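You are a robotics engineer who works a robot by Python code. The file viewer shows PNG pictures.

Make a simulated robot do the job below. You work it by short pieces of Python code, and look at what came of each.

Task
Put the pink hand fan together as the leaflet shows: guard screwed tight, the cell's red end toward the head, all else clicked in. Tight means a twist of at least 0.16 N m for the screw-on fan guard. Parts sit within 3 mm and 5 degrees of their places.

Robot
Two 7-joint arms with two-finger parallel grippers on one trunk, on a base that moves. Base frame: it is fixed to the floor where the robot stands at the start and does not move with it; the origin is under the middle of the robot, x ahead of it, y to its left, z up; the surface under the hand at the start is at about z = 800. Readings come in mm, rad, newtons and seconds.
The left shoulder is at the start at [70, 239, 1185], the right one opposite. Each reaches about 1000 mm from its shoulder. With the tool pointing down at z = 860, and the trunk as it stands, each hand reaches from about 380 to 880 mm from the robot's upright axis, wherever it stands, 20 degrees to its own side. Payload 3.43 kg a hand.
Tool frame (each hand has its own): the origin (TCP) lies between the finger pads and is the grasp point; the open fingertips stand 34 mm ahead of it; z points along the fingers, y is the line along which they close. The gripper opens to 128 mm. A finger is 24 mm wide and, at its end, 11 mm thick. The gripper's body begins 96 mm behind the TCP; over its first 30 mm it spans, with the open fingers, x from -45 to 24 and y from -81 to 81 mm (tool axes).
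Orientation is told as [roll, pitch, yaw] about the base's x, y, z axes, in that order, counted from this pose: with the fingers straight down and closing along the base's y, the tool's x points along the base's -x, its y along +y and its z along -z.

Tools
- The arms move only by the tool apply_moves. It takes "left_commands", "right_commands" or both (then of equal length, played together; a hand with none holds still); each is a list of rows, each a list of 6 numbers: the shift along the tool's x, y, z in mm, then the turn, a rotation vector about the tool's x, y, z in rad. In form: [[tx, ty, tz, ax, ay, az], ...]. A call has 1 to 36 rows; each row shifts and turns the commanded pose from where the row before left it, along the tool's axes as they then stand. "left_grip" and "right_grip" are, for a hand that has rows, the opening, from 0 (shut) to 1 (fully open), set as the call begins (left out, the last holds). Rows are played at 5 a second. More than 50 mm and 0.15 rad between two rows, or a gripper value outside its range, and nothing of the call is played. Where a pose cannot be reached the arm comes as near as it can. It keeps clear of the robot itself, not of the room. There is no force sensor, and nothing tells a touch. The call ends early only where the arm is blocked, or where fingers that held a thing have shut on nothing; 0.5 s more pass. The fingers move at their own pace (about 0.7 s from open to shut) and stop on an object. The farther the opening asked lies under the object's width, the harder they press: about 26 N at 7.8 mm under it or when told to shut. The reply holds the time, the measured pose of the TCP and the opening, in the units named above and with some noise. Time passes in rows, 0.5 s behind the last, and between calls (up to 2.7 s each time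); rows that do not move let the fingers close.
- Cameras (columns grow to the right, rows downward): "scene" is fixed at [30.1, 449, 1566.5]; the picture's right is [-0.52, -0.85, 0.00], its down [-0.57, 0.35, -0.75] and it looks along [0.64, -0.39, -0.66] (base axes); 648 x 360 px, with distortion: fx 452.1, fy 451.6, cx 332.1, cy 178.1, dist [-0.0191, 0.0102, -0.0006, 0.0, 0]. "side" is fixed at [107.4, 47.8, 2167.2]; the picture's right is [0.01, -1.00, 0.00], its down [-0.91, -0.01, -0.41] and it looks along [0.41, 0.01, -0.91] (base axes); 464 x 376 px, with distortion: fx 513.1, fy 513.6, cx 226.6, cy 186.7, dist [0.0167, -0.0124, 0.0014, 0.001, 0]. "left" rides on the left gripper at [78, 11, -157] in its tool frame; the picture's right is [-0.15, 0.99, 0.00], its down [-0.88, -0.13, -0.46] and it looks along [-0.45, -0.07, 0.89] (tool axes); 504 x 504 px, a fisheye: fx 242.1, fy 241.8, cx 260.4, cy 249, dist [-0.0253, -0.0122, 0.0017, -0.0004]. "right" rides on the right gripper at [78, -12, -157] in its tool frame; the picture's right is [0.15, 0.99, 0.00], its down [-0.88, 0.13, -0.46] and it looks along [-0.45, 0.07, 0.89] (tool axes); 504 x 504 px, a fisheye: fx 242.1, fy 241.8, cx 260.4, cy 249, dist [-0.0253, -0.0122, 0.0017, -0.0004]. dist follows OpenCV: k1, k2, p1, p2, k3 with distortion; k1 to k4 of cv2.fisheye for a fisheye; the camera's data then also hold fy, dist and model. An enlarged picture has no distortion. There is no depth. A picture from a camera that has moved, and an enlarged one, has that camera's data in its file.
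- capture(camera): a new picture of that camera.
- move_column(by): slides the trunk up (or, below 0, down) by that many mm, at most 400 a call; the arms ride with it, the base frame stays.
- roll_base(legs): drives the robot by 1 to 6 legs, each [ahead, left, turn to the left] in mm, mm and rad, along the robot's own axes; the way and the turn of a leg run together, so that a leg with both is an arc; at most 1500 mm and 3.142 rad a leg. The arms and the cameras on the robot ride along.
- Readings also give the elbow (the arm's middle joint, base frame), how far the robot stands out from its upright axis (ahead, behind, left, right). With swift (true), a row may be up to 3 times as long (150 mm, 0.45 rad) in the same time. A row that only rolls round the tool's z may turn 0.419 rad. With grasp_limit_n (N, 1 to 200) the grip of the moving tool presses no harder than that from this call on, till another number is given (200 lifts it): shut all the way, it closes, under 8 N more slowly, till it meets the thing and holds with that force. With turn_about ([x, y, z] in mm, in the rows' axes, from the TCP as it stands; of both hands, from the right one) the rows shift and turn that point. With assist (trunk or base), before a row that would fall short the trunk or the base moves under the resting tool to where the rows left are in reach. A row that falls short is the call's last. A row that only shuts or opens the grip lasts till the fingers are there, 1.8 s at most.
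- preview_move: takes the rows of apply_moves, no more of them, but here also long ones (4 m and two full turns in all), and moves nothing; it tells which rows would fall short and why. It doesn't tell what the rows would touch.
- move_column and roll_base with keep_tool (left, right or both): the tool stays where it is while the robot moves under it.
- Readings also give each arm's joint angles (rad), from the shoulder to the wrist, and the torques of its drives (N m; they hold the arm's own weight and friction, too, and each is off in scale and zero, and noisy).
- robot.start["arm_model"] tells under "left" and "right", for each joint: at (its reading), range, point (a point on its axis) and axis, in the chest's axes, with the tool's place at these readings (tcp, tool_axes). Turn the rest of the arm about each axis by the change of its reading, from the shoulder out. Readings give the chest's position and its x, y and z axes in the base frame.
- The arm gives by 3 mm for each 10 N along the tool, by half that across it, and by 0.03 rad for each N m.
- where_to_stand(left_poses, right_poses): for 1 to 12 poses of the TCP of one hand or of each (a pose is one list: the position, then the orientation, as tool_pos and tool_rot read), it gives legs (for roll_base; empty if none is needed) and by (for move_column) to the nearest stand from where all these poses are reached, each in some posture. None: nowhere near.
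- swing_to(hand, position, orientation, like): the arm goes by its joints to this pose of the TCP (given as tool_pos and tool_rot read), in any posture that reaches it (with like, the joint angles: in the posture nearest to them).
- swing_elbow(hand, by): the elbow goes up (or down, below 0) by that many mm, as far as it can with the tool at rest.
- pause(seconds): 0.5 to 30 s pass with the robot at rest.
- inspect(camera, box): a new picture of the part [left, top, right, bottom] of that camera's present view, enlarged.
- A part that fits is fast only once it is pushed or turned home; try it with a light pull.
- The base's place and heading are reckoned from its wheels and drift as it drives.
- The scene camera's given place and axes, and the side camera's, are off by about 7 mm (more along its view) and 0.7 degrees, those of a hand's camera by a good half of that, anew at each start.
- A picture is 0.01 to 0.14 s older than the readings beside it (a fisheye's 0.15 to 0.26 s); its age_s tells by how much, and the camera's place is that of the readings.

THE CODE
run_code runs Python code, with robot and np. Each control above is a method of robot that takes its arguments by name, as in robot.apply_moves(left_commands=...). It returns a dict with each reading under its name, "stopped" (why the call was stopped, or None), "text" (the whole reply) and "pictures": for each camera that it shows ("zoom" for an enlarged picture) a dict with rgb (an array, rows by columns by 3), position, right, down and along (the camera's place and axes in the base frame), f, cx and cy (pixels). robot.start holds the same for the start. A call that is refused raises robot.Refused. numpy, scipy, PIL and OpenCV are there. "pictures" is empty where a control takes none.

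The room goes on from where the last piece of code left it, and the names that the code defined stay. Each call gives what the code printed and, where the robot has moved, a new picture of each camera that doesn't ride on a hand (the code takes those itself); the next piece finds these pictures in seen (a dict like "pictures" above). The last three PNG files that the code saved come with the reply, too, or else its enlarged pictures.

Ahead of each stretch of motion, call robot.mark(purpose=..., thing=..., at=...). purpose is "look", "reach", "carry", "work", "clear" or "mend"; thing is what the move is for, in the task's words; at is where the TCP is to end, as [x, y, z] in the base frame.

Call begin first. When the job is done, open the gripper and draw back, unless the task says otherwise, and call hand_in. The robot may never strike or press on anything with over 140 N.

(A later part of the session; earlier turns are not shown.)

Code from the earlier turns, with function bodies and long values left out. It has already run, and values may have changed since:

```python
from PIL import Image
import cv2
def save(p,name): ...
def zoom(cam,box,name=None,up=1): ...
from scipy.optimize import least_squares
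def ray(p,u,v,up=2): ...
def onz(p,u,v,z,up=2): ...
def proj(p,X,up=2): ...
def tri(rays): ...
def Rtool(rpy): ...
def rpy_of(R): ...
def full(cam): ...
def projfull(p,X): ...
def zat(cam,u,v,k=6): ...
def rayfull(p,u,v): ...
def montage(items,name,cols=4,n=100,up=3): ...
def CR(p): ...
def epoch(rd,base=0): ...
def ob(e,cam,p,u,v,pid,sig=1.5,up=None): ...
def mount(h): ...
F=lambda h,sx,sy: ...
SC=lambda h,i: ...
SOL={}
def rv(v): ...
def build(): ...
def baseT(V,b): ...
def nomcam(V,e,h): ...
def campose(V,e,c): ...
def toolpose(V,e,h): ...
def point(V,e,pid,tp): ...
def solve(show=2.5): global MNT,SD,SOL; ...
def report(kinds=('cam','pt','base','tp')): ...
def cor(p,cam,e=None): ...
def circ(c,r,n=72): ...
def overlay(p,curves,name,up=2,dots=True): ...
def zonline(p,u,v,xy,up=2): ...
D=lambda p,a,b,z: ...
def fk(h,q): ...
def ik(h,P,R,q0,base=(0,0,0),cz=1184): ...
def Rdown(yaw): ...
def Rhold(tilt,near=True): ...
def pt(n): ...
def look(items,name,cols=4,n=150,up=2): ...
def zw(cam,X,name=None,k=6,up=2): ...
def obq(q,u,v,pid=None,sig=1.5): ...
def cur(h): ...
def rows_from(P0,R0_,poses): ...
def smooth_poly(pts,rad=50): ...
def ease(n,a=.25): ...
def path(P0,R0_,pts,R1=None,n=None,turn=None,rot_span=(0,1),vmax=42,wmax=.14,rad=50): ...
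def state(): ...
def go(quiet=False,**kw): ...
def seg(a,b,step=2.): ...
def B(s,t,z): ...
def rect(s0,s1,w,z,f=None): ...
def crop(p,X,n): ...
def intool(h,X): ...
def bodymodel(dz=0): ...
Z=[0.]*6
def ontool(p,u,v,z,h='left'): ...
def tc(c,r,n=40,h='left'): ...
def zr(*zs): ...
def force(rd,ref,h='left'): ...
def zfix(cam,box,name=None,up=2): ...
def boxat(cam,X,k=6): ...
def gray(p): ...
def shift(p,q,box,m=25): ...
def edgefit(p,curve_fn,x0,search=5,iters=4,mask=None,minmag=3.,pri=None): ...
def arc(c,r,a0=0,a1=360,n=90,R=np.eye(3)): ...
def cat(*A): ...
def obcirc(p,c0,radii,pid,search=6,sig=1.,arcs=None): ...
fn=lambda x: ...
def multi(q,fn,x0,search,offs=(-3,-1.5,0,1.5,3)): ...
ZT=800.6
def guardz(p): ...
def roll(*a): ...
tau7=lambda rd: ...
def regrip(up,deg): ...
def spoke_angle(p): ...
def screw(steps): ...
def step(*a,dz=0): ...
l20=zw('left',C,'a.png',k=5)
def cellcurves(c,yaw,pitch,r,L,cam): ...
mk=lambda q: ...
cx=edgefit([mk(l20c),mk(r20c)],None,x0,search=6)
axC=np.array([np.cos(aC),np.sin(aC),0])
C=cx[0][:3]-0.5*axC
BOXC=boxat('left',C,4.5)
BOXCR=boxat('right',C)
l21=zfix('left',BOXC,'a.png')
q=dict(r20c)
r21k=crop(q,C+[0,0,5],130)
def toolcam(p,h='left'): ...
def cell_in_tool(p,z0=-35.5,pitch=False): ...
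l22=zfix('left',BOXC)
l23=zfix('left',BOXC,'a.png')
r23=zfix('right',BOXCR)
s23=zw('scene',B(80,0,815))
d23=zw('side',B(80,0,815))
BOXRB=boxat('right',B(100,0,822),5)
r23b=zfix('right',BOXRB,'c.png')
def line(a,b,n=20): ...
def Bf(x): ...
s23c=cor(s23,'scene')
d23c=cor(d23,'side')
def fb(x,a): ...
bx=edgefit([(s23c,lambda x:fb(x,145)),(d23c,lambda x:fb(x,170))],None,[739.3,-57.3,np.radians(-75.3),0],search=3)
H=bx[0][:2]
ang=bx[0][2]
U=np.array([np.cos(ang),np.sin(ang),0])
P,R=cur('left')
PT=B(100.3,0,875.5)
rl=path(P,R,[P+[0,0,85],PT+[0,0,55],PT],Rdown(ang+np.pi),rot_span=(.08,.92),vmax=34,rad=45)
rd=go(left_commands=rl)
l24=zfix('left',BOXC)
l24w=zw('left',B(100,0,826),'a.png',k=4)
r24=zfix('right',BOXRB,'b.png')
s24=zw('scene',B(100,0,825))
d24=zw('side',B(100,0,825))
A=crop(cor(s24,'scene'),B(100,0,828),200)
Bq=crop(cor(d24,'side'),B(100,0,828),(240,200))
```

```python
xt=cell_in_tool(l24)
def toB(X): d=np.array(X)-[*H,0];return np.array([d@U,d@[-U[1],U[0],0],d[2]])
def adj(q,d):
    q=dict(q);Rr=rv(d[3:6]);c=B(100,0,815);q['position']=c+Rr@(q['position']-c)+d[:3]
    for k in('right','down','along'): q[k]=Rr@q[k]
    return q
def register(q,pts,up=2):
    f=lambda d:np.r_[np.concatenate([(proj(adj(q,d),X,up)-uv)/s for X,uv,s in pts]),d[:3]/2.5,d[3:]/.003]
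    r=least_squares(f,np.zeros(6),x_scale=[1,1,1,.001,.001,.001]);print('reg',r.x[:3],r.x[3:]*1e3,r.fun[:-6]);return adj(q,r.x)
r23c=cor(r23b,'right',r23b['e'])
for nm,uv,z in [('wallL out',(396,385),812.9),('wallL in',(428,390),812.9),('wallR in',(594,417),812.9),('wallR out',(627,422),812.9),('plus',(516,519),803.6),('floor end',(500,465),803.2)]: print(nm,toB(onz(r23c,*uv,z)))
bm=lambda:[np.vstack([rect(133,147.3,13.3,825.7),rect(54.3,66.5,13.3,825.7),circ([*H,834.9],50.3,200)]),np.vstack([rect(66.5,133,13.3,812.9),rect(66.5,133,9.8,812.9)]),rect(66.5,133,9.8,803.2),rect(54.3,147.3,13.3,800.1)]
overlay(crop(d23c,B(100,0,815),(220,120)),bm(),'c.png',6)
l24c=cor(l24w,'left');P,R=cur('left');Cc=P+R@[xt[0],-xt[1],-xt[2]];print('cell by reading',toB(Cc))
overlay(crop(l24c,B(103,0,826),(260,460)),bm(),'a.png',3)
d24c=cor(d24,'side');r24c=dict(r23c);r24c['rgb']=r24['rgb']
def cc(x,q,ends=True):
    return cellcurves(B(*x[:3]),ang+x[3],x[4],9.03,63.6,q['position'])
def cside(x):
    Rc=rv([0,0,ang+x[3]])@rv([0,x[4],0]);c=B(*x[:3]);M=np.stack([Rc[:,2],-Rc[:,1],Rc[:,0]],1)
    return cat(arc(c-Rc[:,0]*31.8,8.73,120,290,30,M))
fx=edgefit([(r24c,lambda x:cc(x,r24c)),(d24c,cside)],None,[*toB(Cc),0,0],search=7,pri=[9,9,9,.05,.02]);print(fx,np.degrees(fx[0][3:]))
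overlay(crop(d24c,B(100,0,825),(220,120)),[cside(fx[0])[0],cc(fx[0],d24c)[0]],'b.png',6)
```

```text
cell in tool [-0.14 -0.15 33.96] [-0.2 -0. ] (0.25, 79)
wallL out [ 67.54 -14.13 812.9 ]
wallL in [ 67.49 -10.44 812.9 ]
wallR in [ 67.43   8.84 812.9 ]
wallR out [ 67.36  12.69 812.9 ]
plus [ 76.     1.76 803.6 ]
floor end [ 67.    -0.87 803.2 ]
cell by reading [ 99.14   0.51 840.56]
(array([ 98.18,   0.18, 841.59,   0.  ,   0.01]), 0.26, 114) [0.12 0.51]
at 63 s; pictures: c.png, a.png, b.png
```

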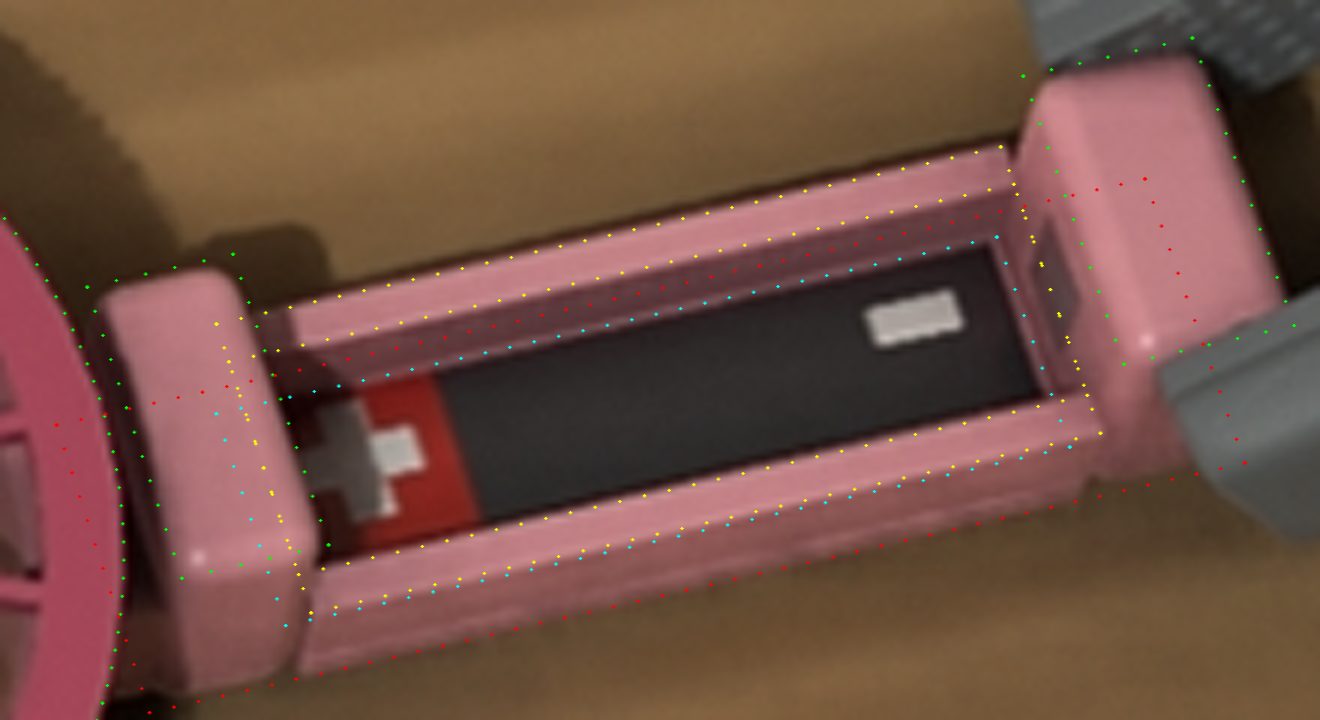

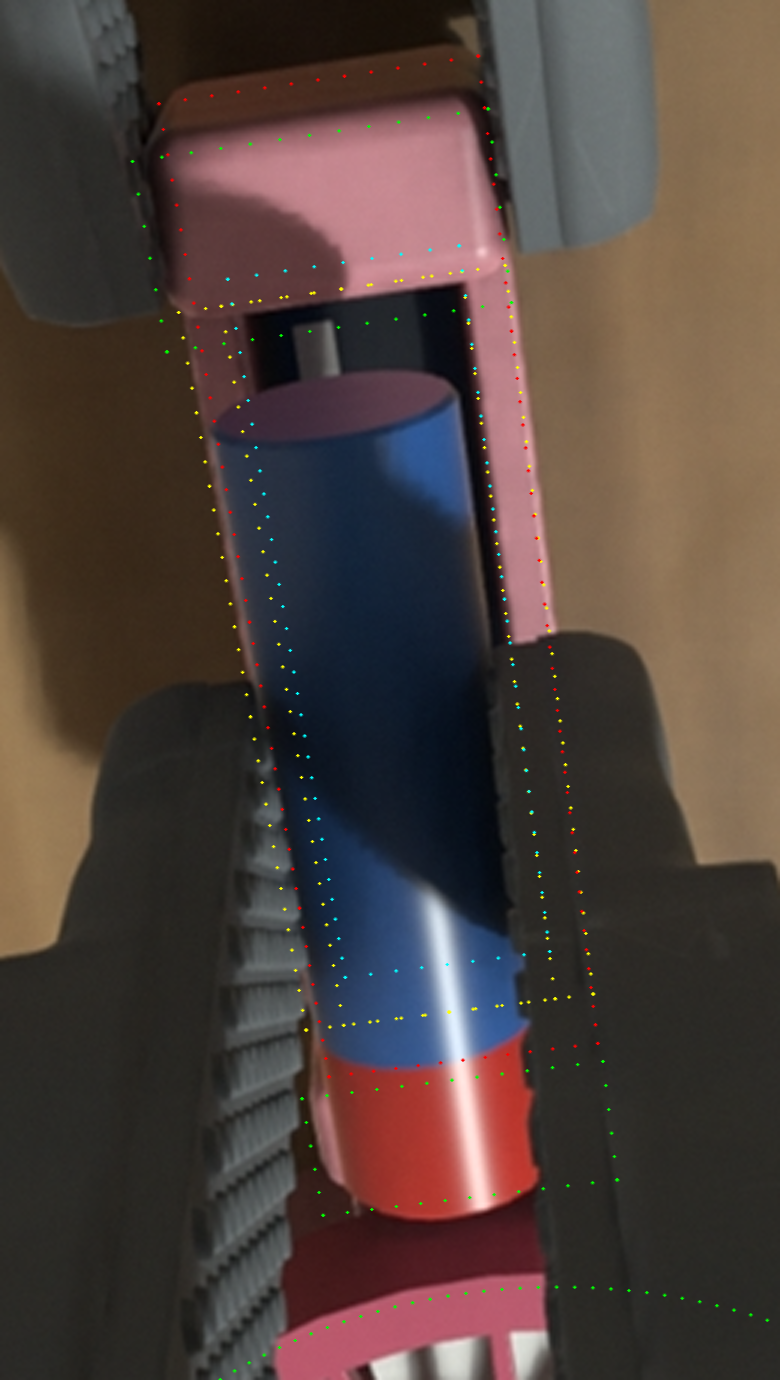

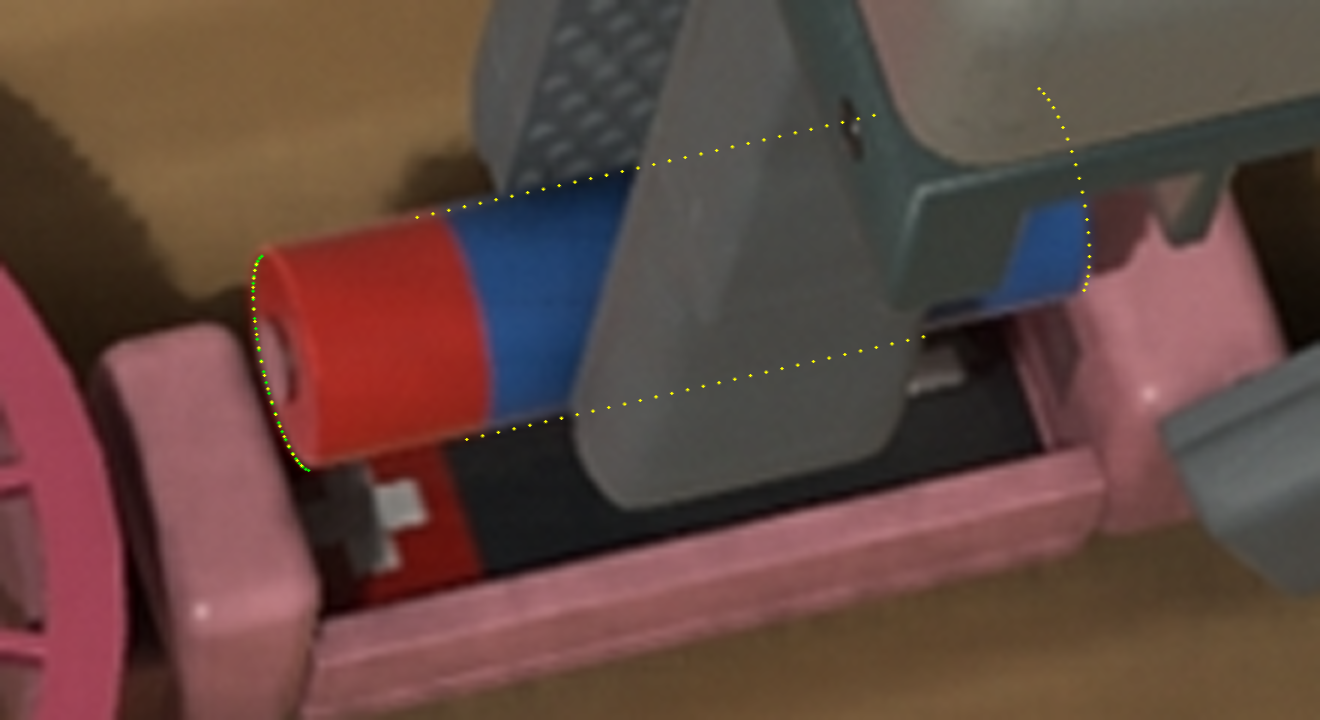

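```python
ref=rd;BOXD=boxat('side',B(100,0,822))
def samecam(qc,p): q=dict(qc);q.update({k:p[k] for k in('rgb','f','cx','cy')});return q
def cellfit(z0,s0=100.3):
    r=zfix('right',BOXRB,'b.png');d=zfix('side',BOXD);rc=samecam(r23c,r);dc=samecam(d24c,d)
    fx=edgefit([(rc,lambda x:cc(x,rc)),(dc,lambda x:cat(cside(x),cc(x,dc)))],None,[s0,-.75,z0,0,0],search=5,pri=[9,9,9,.05,.02]);print(fx,np.degrees(fx[0][3:]))
    overlay(crop(dc,B(100,0,820),(220,120)),[cside(fx[0])[0],cc(fx[0],dc)[0]],'c.png',6);return r,d
robot.mark(purpose='carry',thing='cell',at=B(100.4,0,847).round().tolist())
rd=go(left_commands=[[1.6,.6,1.2,0,0,0],[.75,.3,2,0,0,0]]+zr(3,3.5))
print(force(rd,ref));l25=zfix('left',BOXC,'a.png');cell_in_tool(l25);r25,d25=cellfit(831.8)
```

```text
["left joints allow a turn about the tool's z of: [2.793, -3.142]"]
left P [ 765.03 -156.35  865.63] rpy [-0.0016, -0.0046, 1.8242] grip 16.4 
   q [1.443, 0.136, -1.59, 1.354, -1.693, 1.513, -0.094] tau [29.23, -1.58, 8.71, 1.09, 0.11, 0.0, 0.37]
right P [ 781.77 -223.87  832.19] rpy [-0.0083, 1.0477, -1.3097] grip 25.9 
   q [1.101, 0.562, -1.3, 1.112, -0.859, 1.265, -1.592] tau [31.7, 0.76, 11.93, 5.12, 1.33, -0.5, -0.02]
t 64.6 stopped None chest [126.4, -121.1, 1184.5]
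[-0.59  0.18  0.48]
cell in tool [-0.19 -0.21 34.29] [-0.13 -0.01] (0.3, 76)
(array([101.08,  -0.57, 832.34,   0.  ,   0.03]), 0.23, 154) [0.19 1.83]
at 65 s; pictures: scene, side, a.png, b.png, c.png
```

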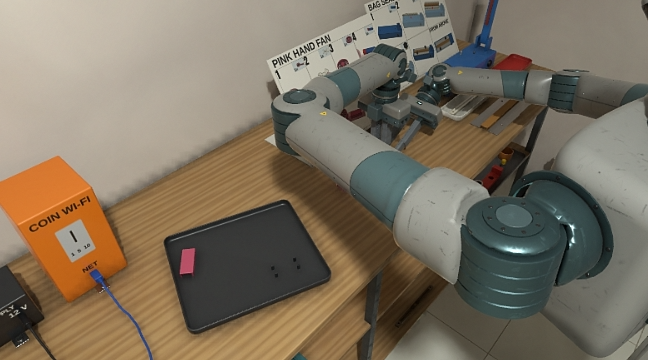

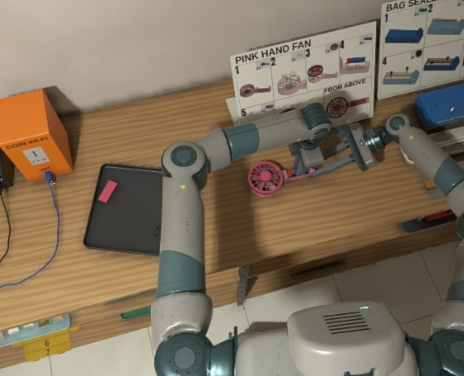

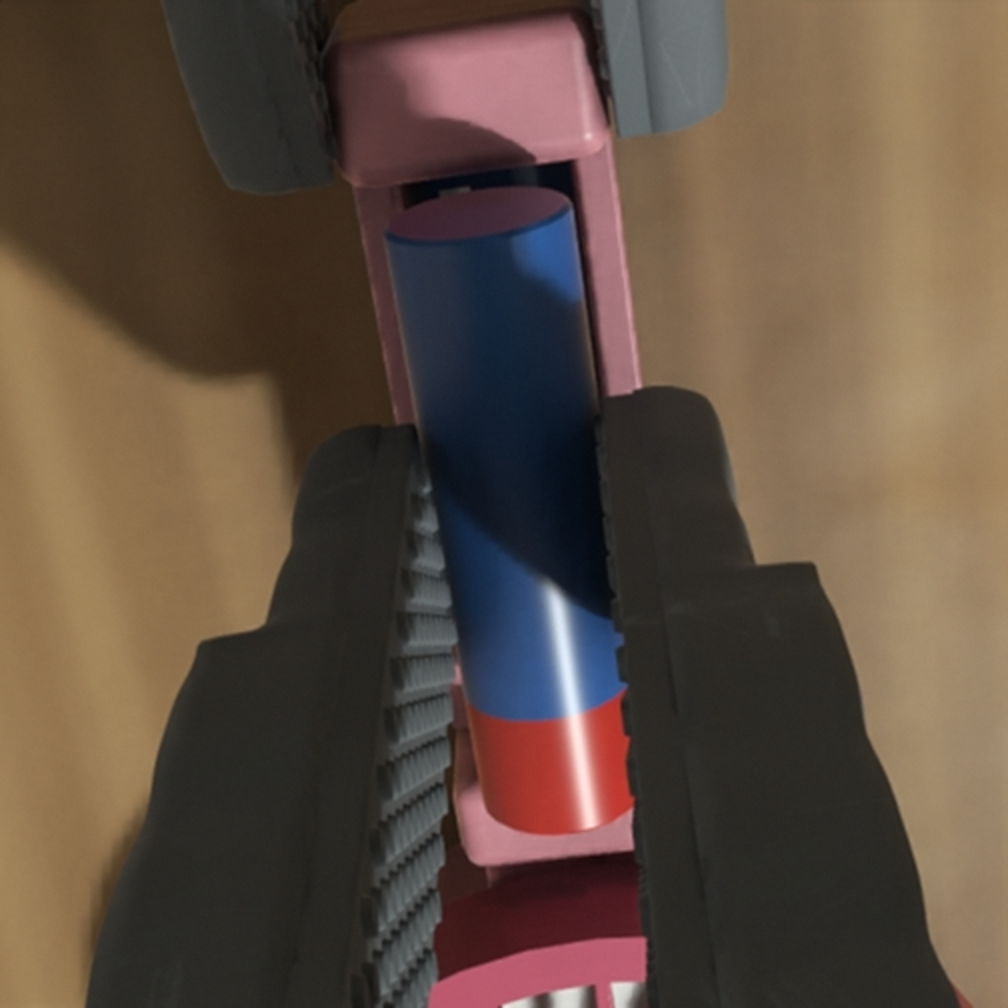

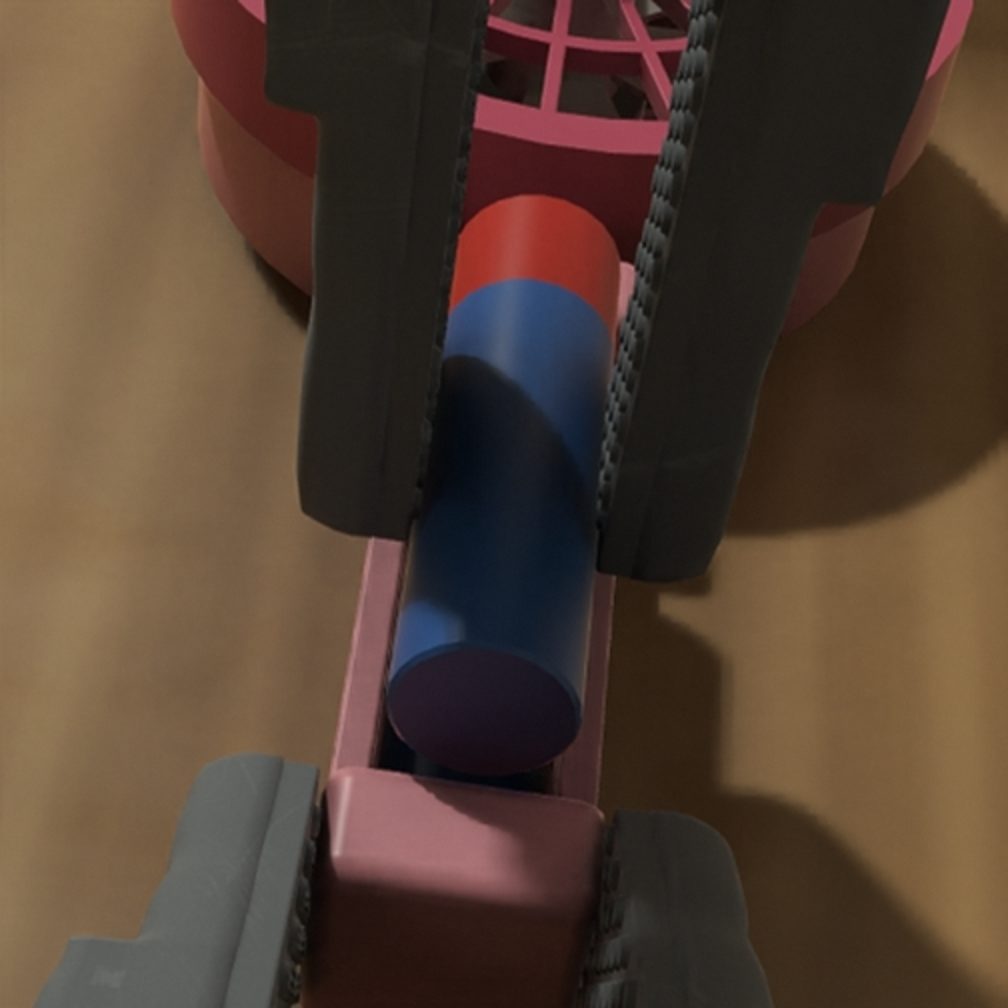

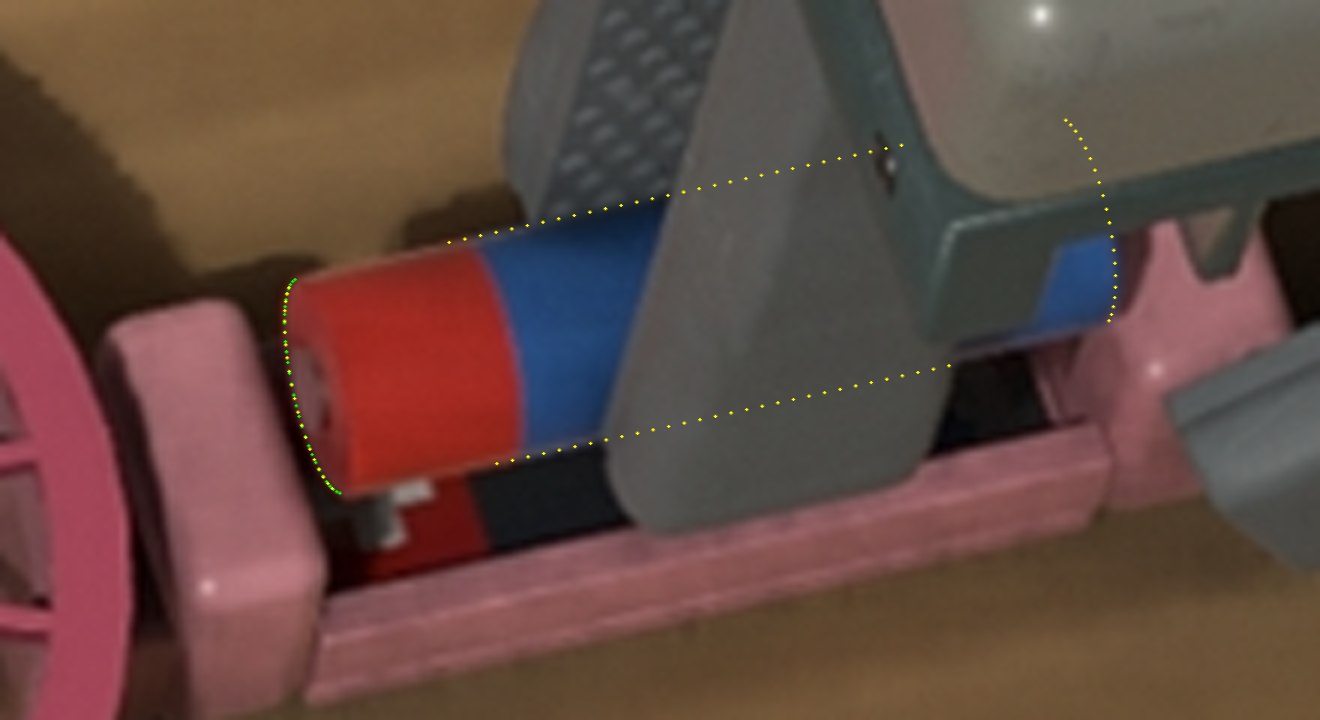

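```python
rd=go(left_commands=[[-.6,.15,3,0,0,0]]+zr(5,5,3,2))
print(force(rd,ref));l26=zfix('left',BOXC,'a.png');cell_in_tool(l26);r26,d26=cellfit(814)
```

```text
["left joints allow a turn about the tool's z of: [2.793, -3.142]"]
left P [ 764.54 -155.6   850.21] rpy [-0.0003, -0.0032, 1.825] grip 16.4 
   q [1.422, 0.134, -1.599, 1.346, -1.709, 1.492, -0.099] tau [26.5, -0.31, 6.63, 0.66, 0.1, 0.51, 0.34]
right P [ 781.61 -223.55  832.05] rpy [-0.0074, 1.0483, -1.3099] grip 25.9 
   q [1.101, 0.56, -1.3, 1.11, -0.859, 1.265, -1.593] tau [32.08, 1.1, 12.49, 4.63, 1.39, -0.2, 0.03]
t 66.0 stopped None chest [126.0, -121.1, 1184.6]
[-0.03 -1.65  4.91]
cell in tool [ 0.52 -0.22 32.92] [-0.51  0.  ] (0.25, 64)
(array([102.73,  -0.41, 816.17,  -0.02,  -0.02]), 0.46, 126) [-0.89 -1.31]
at 66 s; pictures: scene, side, a.png, b.png, c.png
```

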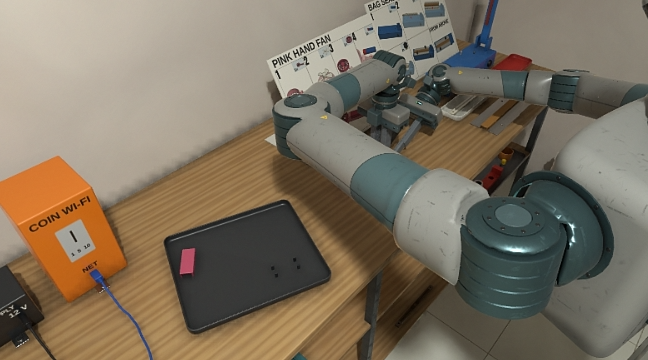

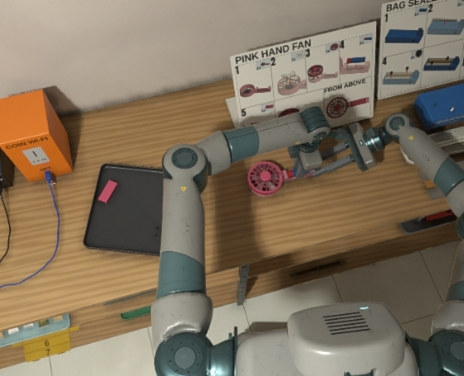

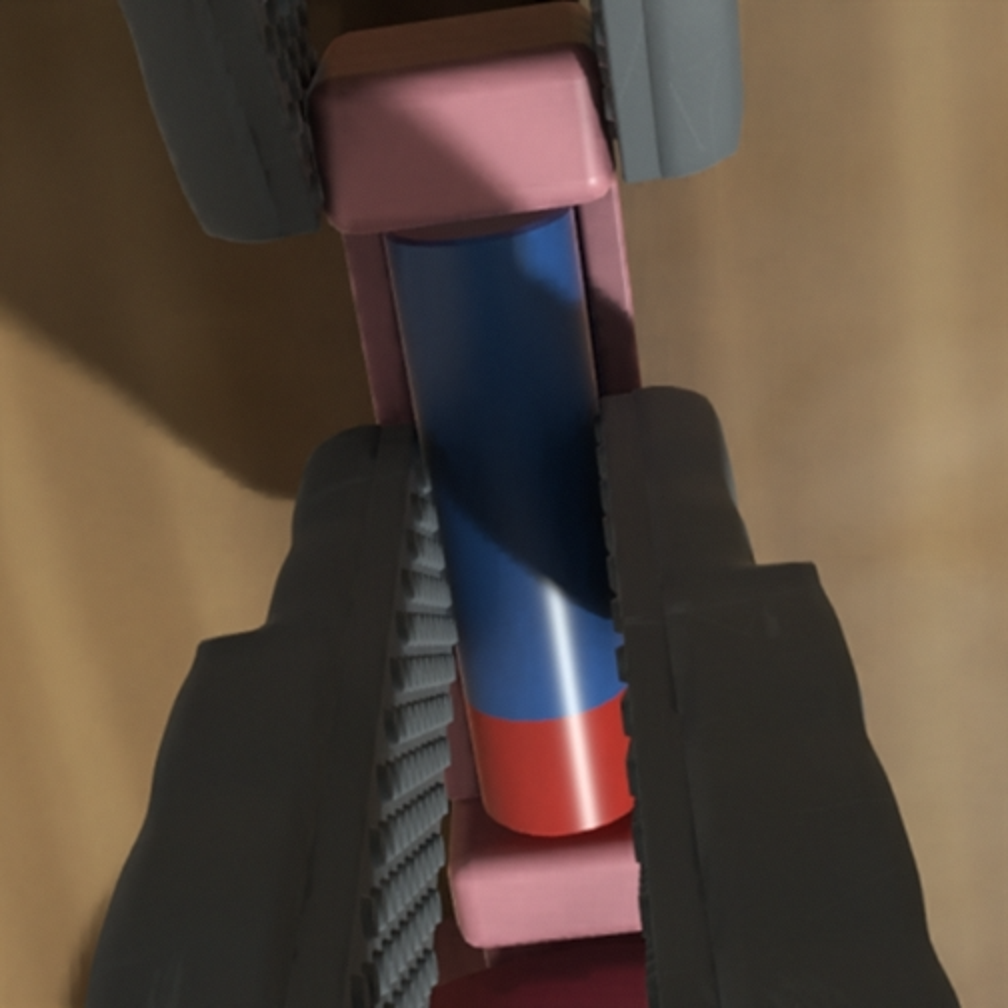

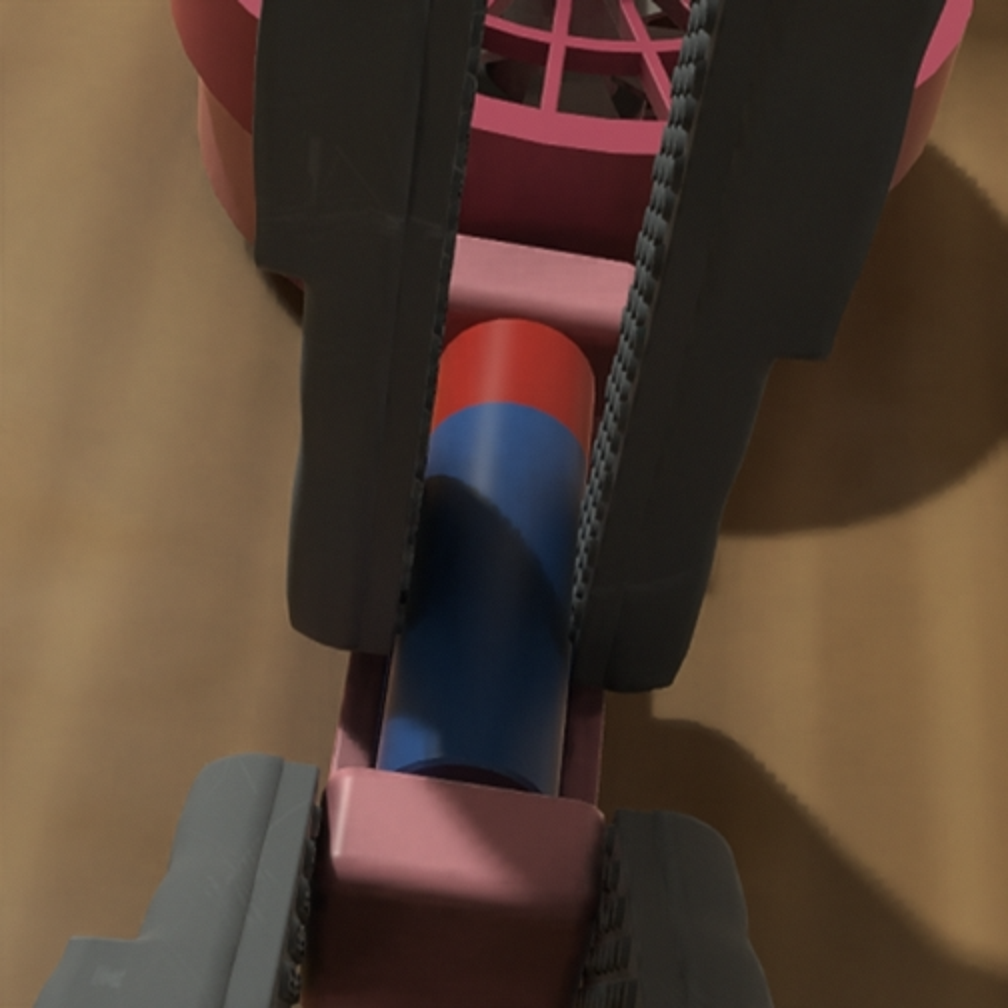

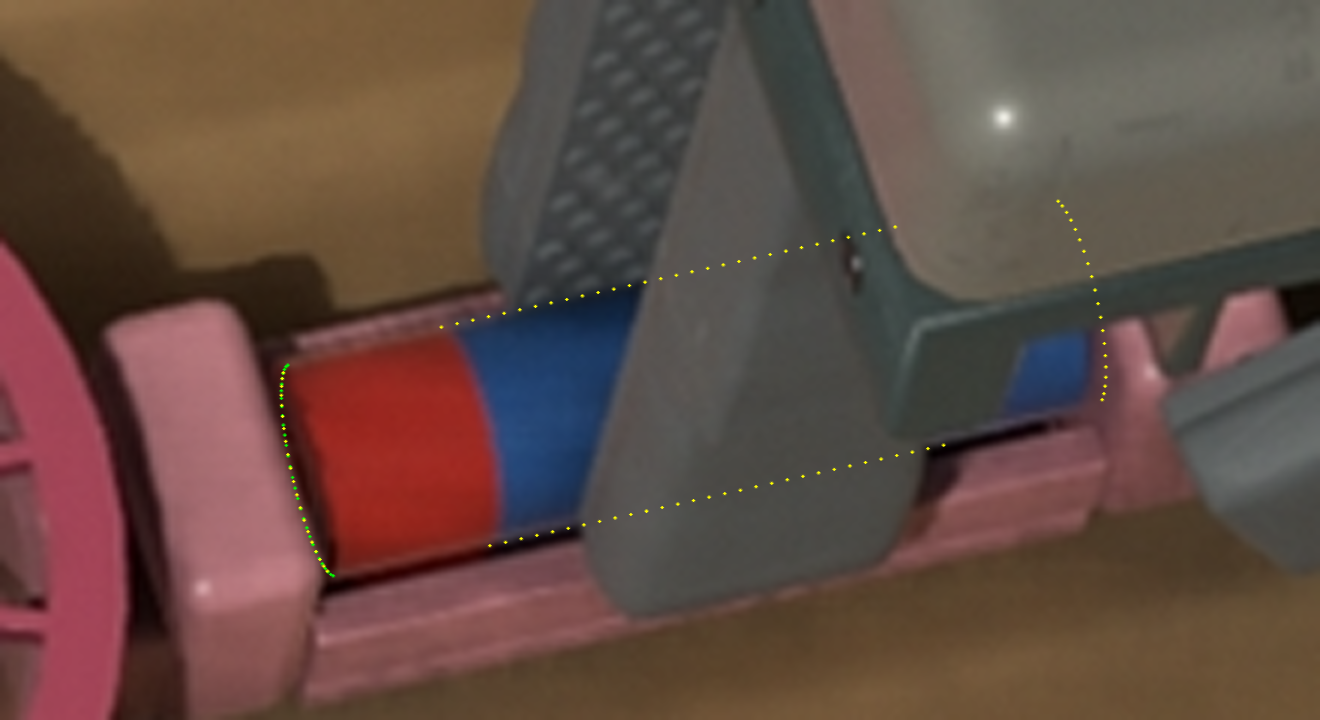

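```python
robot.mark(purpose='work',thing='cell',at=B(100.4,0,846.5).round().tolist())
rd=go(left_commands=zr(2,2,2))
print(force(rd,ref));l27=zfix('left',BOXC,'a.png');r27,d27=cellfit(813)
print('cell in right cam',shift(r26,r27,(450,305,570,440)),'in left cam',shift(l26,l27,(480,680,620,800)))
```

```text
["left joints allow a turn about the tool's z of: [2.793, -3.142]"]
left P [ 764.21 -155.76  847.08] rpy [-0.0013, -0.0026, 1.825] grip 16.4 
   q [1.419, 0.134, -1.6, 1.34, -1.712, 1.489, -0.103] tau [23.68, -0.18, 5.17, 0.09, -0.05, 0.24, 0.28]
right P [ 781.61 -223.5   831.97] rpy [-0.008, 1.0465, -1.3113] grip 25.9 
   q [1.101, 0.56, -1.3, 1.11, -0.86, 1.264, -1.592] tau [31.62, 1.1, 13.12, 4.75, 1.55, -0.08, -0.08]
t 66.8 stopped None chest [125.1, -119.8, 1184.9]
[-0.99 -0.95 10.24]
(array([102.15,  -0.82, 814.63,   0.  ,  -0.01]), 0.31, 133) [ 0.28 -0.29]
cell in right cam [-3.55 26.39  0.76] in left cam [ 0.01 -0.07  1.  ]
at 67 s; pictures: scene, side, a.png, b.png, c.png
```

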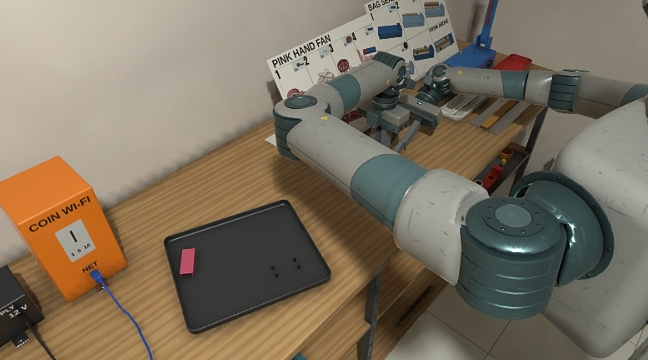

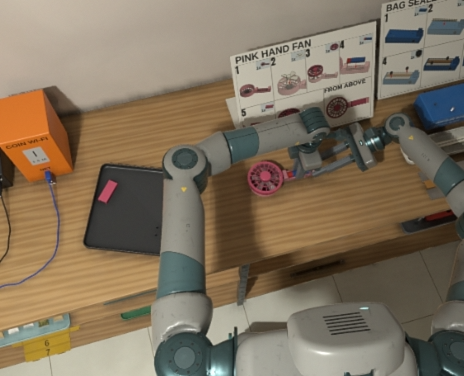

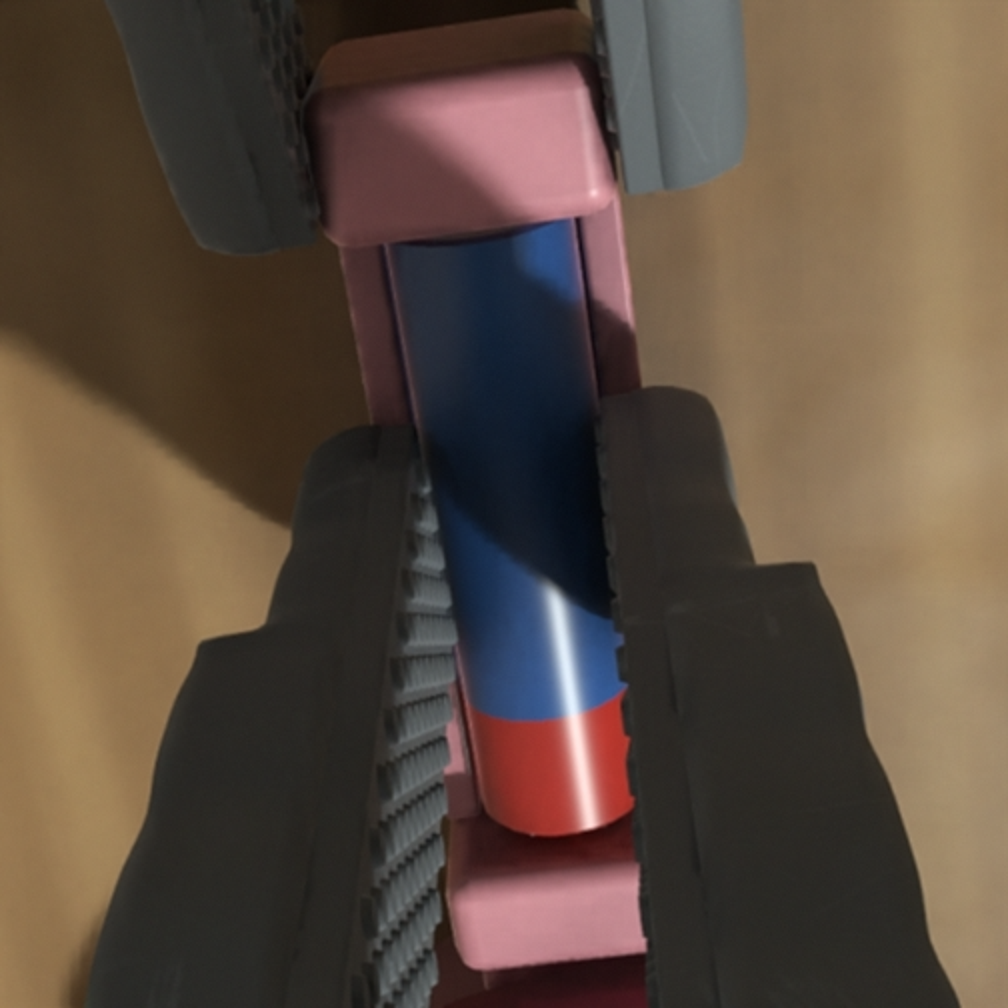

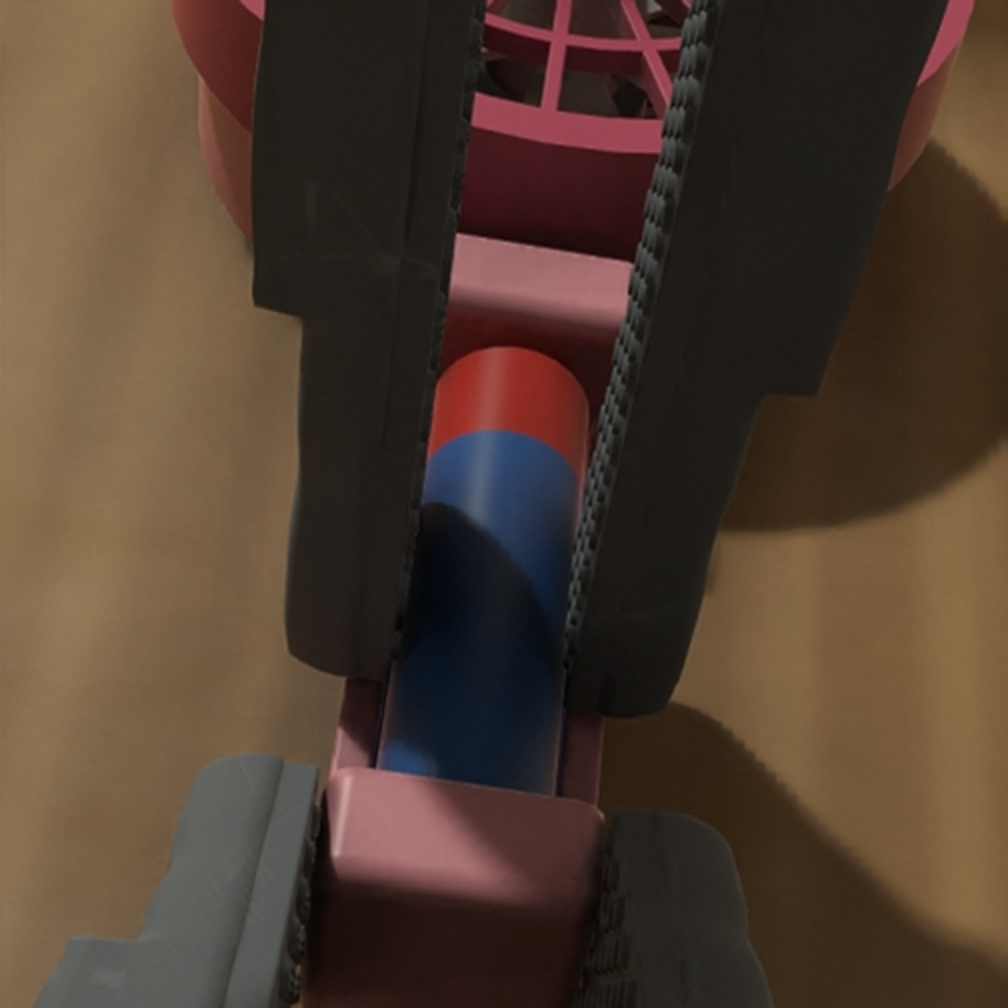

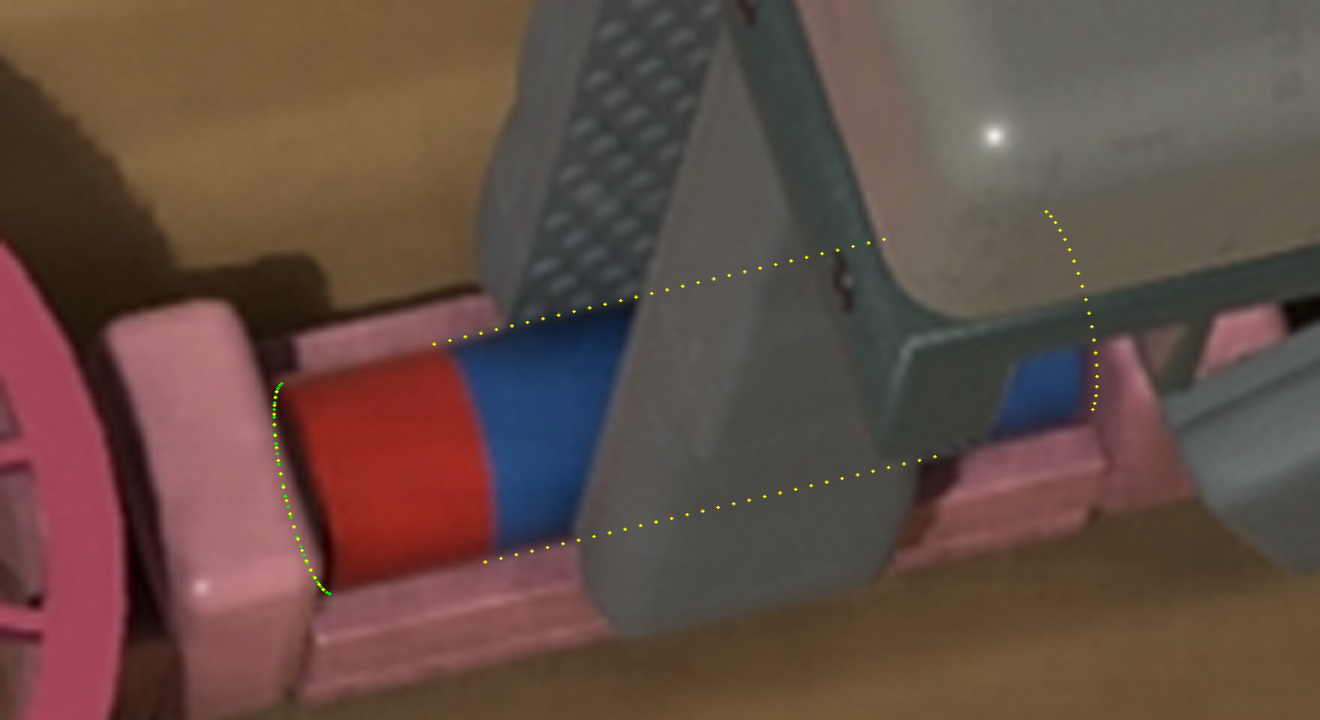

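```python
rd=go(left_commands=zr(2,1.5),quiet=True)
print(force(rd,ref),cur('left')[0]);l28=zfix('left',BOXC);r28=zfix('right',BOXRB)
print('cell in right cam',shift(r27,r28,(455,400,565,470)),'in left cam',shift(l27,l28,(480,680,620,800)))
rd=go(left_commands=zr(-4.5,-4,-1.7,-1))
print(force(rd,ref));l29=zfix('left',BOXC,'a.png');r29=zfix('right',BOXRB,'b.png')
print('cell in right cam',shift(r28,r29,(455,400,565,470)),'in left cam',shift(l28,l29,(480,680,620,800)),'block in left',shift(l28,l29,(440,880,630,990)),'table',shift(r28,r29,(20,330,240,700)))
```

```text
["left joints allow a turn about the tool's z of: [2.793, -3.142]"]
[-2.49  0.07 17.95] [ 764.14 -155.75  847.08]
cell in right cam [-0.04  0.24  1.  ] in left cam [-0.02  0.07  1.  ]
["left joints allow a turn about the tool's z of: [2.793, -3.142]"]
left P [ 764.93 -154.83  847.81] rpy [0.0002, -0.0032, 1.8253] grip 16.4 
   q [1.421, 0.136, -1.6, 1.346, -1.71, 1.491, -0.098] tau [30.69, -0.55, 8.42, 1.31, 0.19, 0.86, 0.34]
right P [ 783.67 -220.94  833.34] rpy [-0.0011, 1.0499, -1.3023] grip 25.9 
   q [1.101, 0.562, -1.3, 1.114, -0.859, 1.264, -1.59] tau [30.93, 2.6, 11.74, 4.16, 0.85, -0.32, -0.07]
t 68.5 stopped None chest [127.3, -121.5, 1183.7]
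[ 0.87 -2.68 -2.33]
cell in right cam [-0.08 -0.18  1.  ] in left cam [ 0.02 -0.14  1.  ] block in left [0.16 0.33 1.  ] table [-0.76  1.66  1.  ]
at 68 s; pictures: scene, side, a.png, b.png
```

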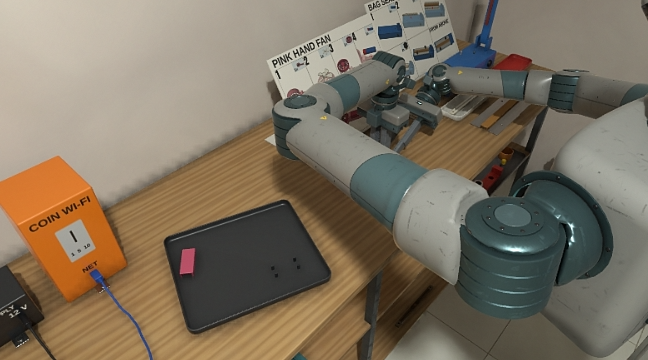

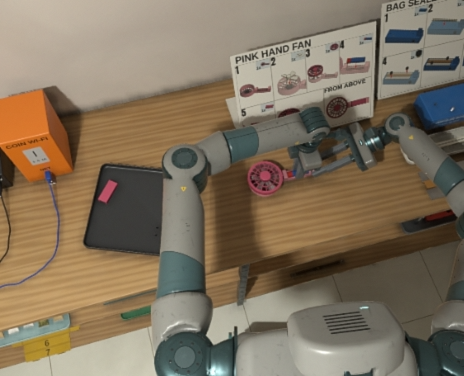

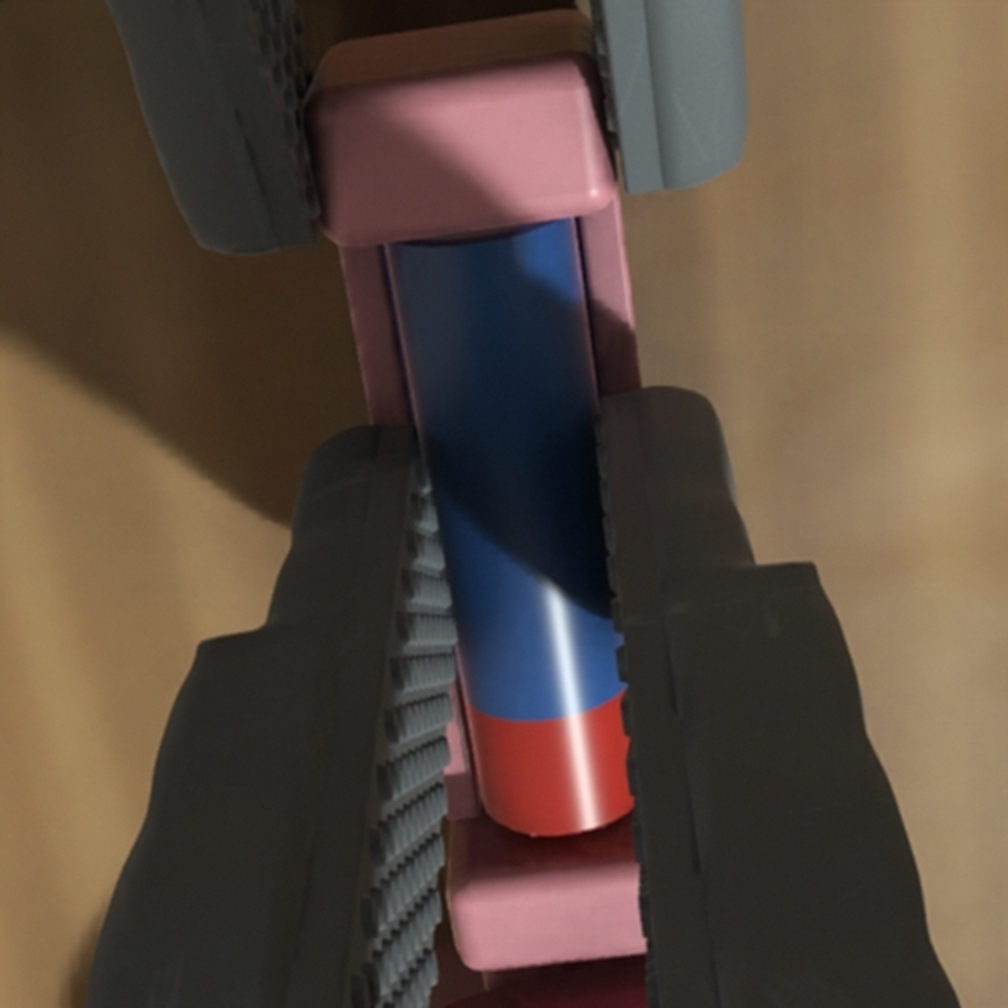

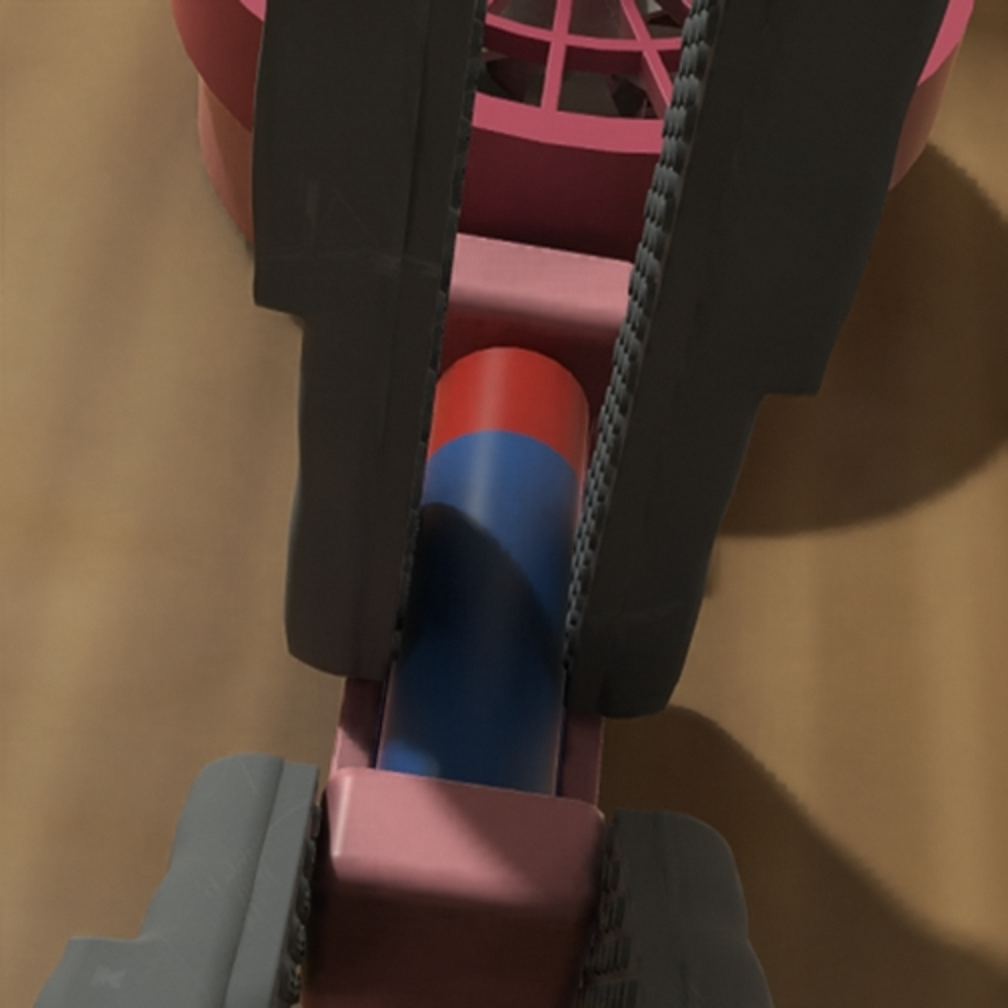

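```python
rd=go(left_commands=zr(-1.2,-1))
print(force(rd,ref));l30=zfix('left',BOXC);r30=zfix('right',BOXRB,'b.png')
print('cell in right cam',shift(r28,r30,(455,400,565,470)),'in left cam',shift(l28,l30,(480,680,620,800)),'block in left',shift(l28,l30,(440,880,630,990)),'table',shift(r28,r30,(20,330,240,700)))
```

```text
["left joints allow a turn about the tool's z of: [2.793, -3.142]"]
left P [ 764.48 -155.1   849.01] rpy [-0.0018, -0.0055, 1.8261] grip 16.4 
   q [1.422, 0.136, -1.6, 1.349, -1.71, 1.492, -0.094] tau [31.63, 0.08, 9.52, 1.83, 0.47, 0.94, 0.33]
right P [ 782.35 -223.51  832.55] rpy [-0.0056, 1.0522, -1.305] grip 25.9 
   q [1.101, 0.56, -1.299, 1.11, -0.855, 1.269, -1.593] tau [30.34, 2.4, 11.19, 3.22, 0.42, -0.69, -0.09]
t 68.9 stopped None chest [127.3, -121.5, 1183.8]
[ 1.9  -2.77 -5.07]
cell in right cam [-0.14 -0.6   1.  ] in left cam [ 0.02 -0.11  1.  ] block in left [-0.01  0.05  1.  ] table [ 0.92 12.64  1.  ]
at 69 s; pictures: scene, side, b.png
```

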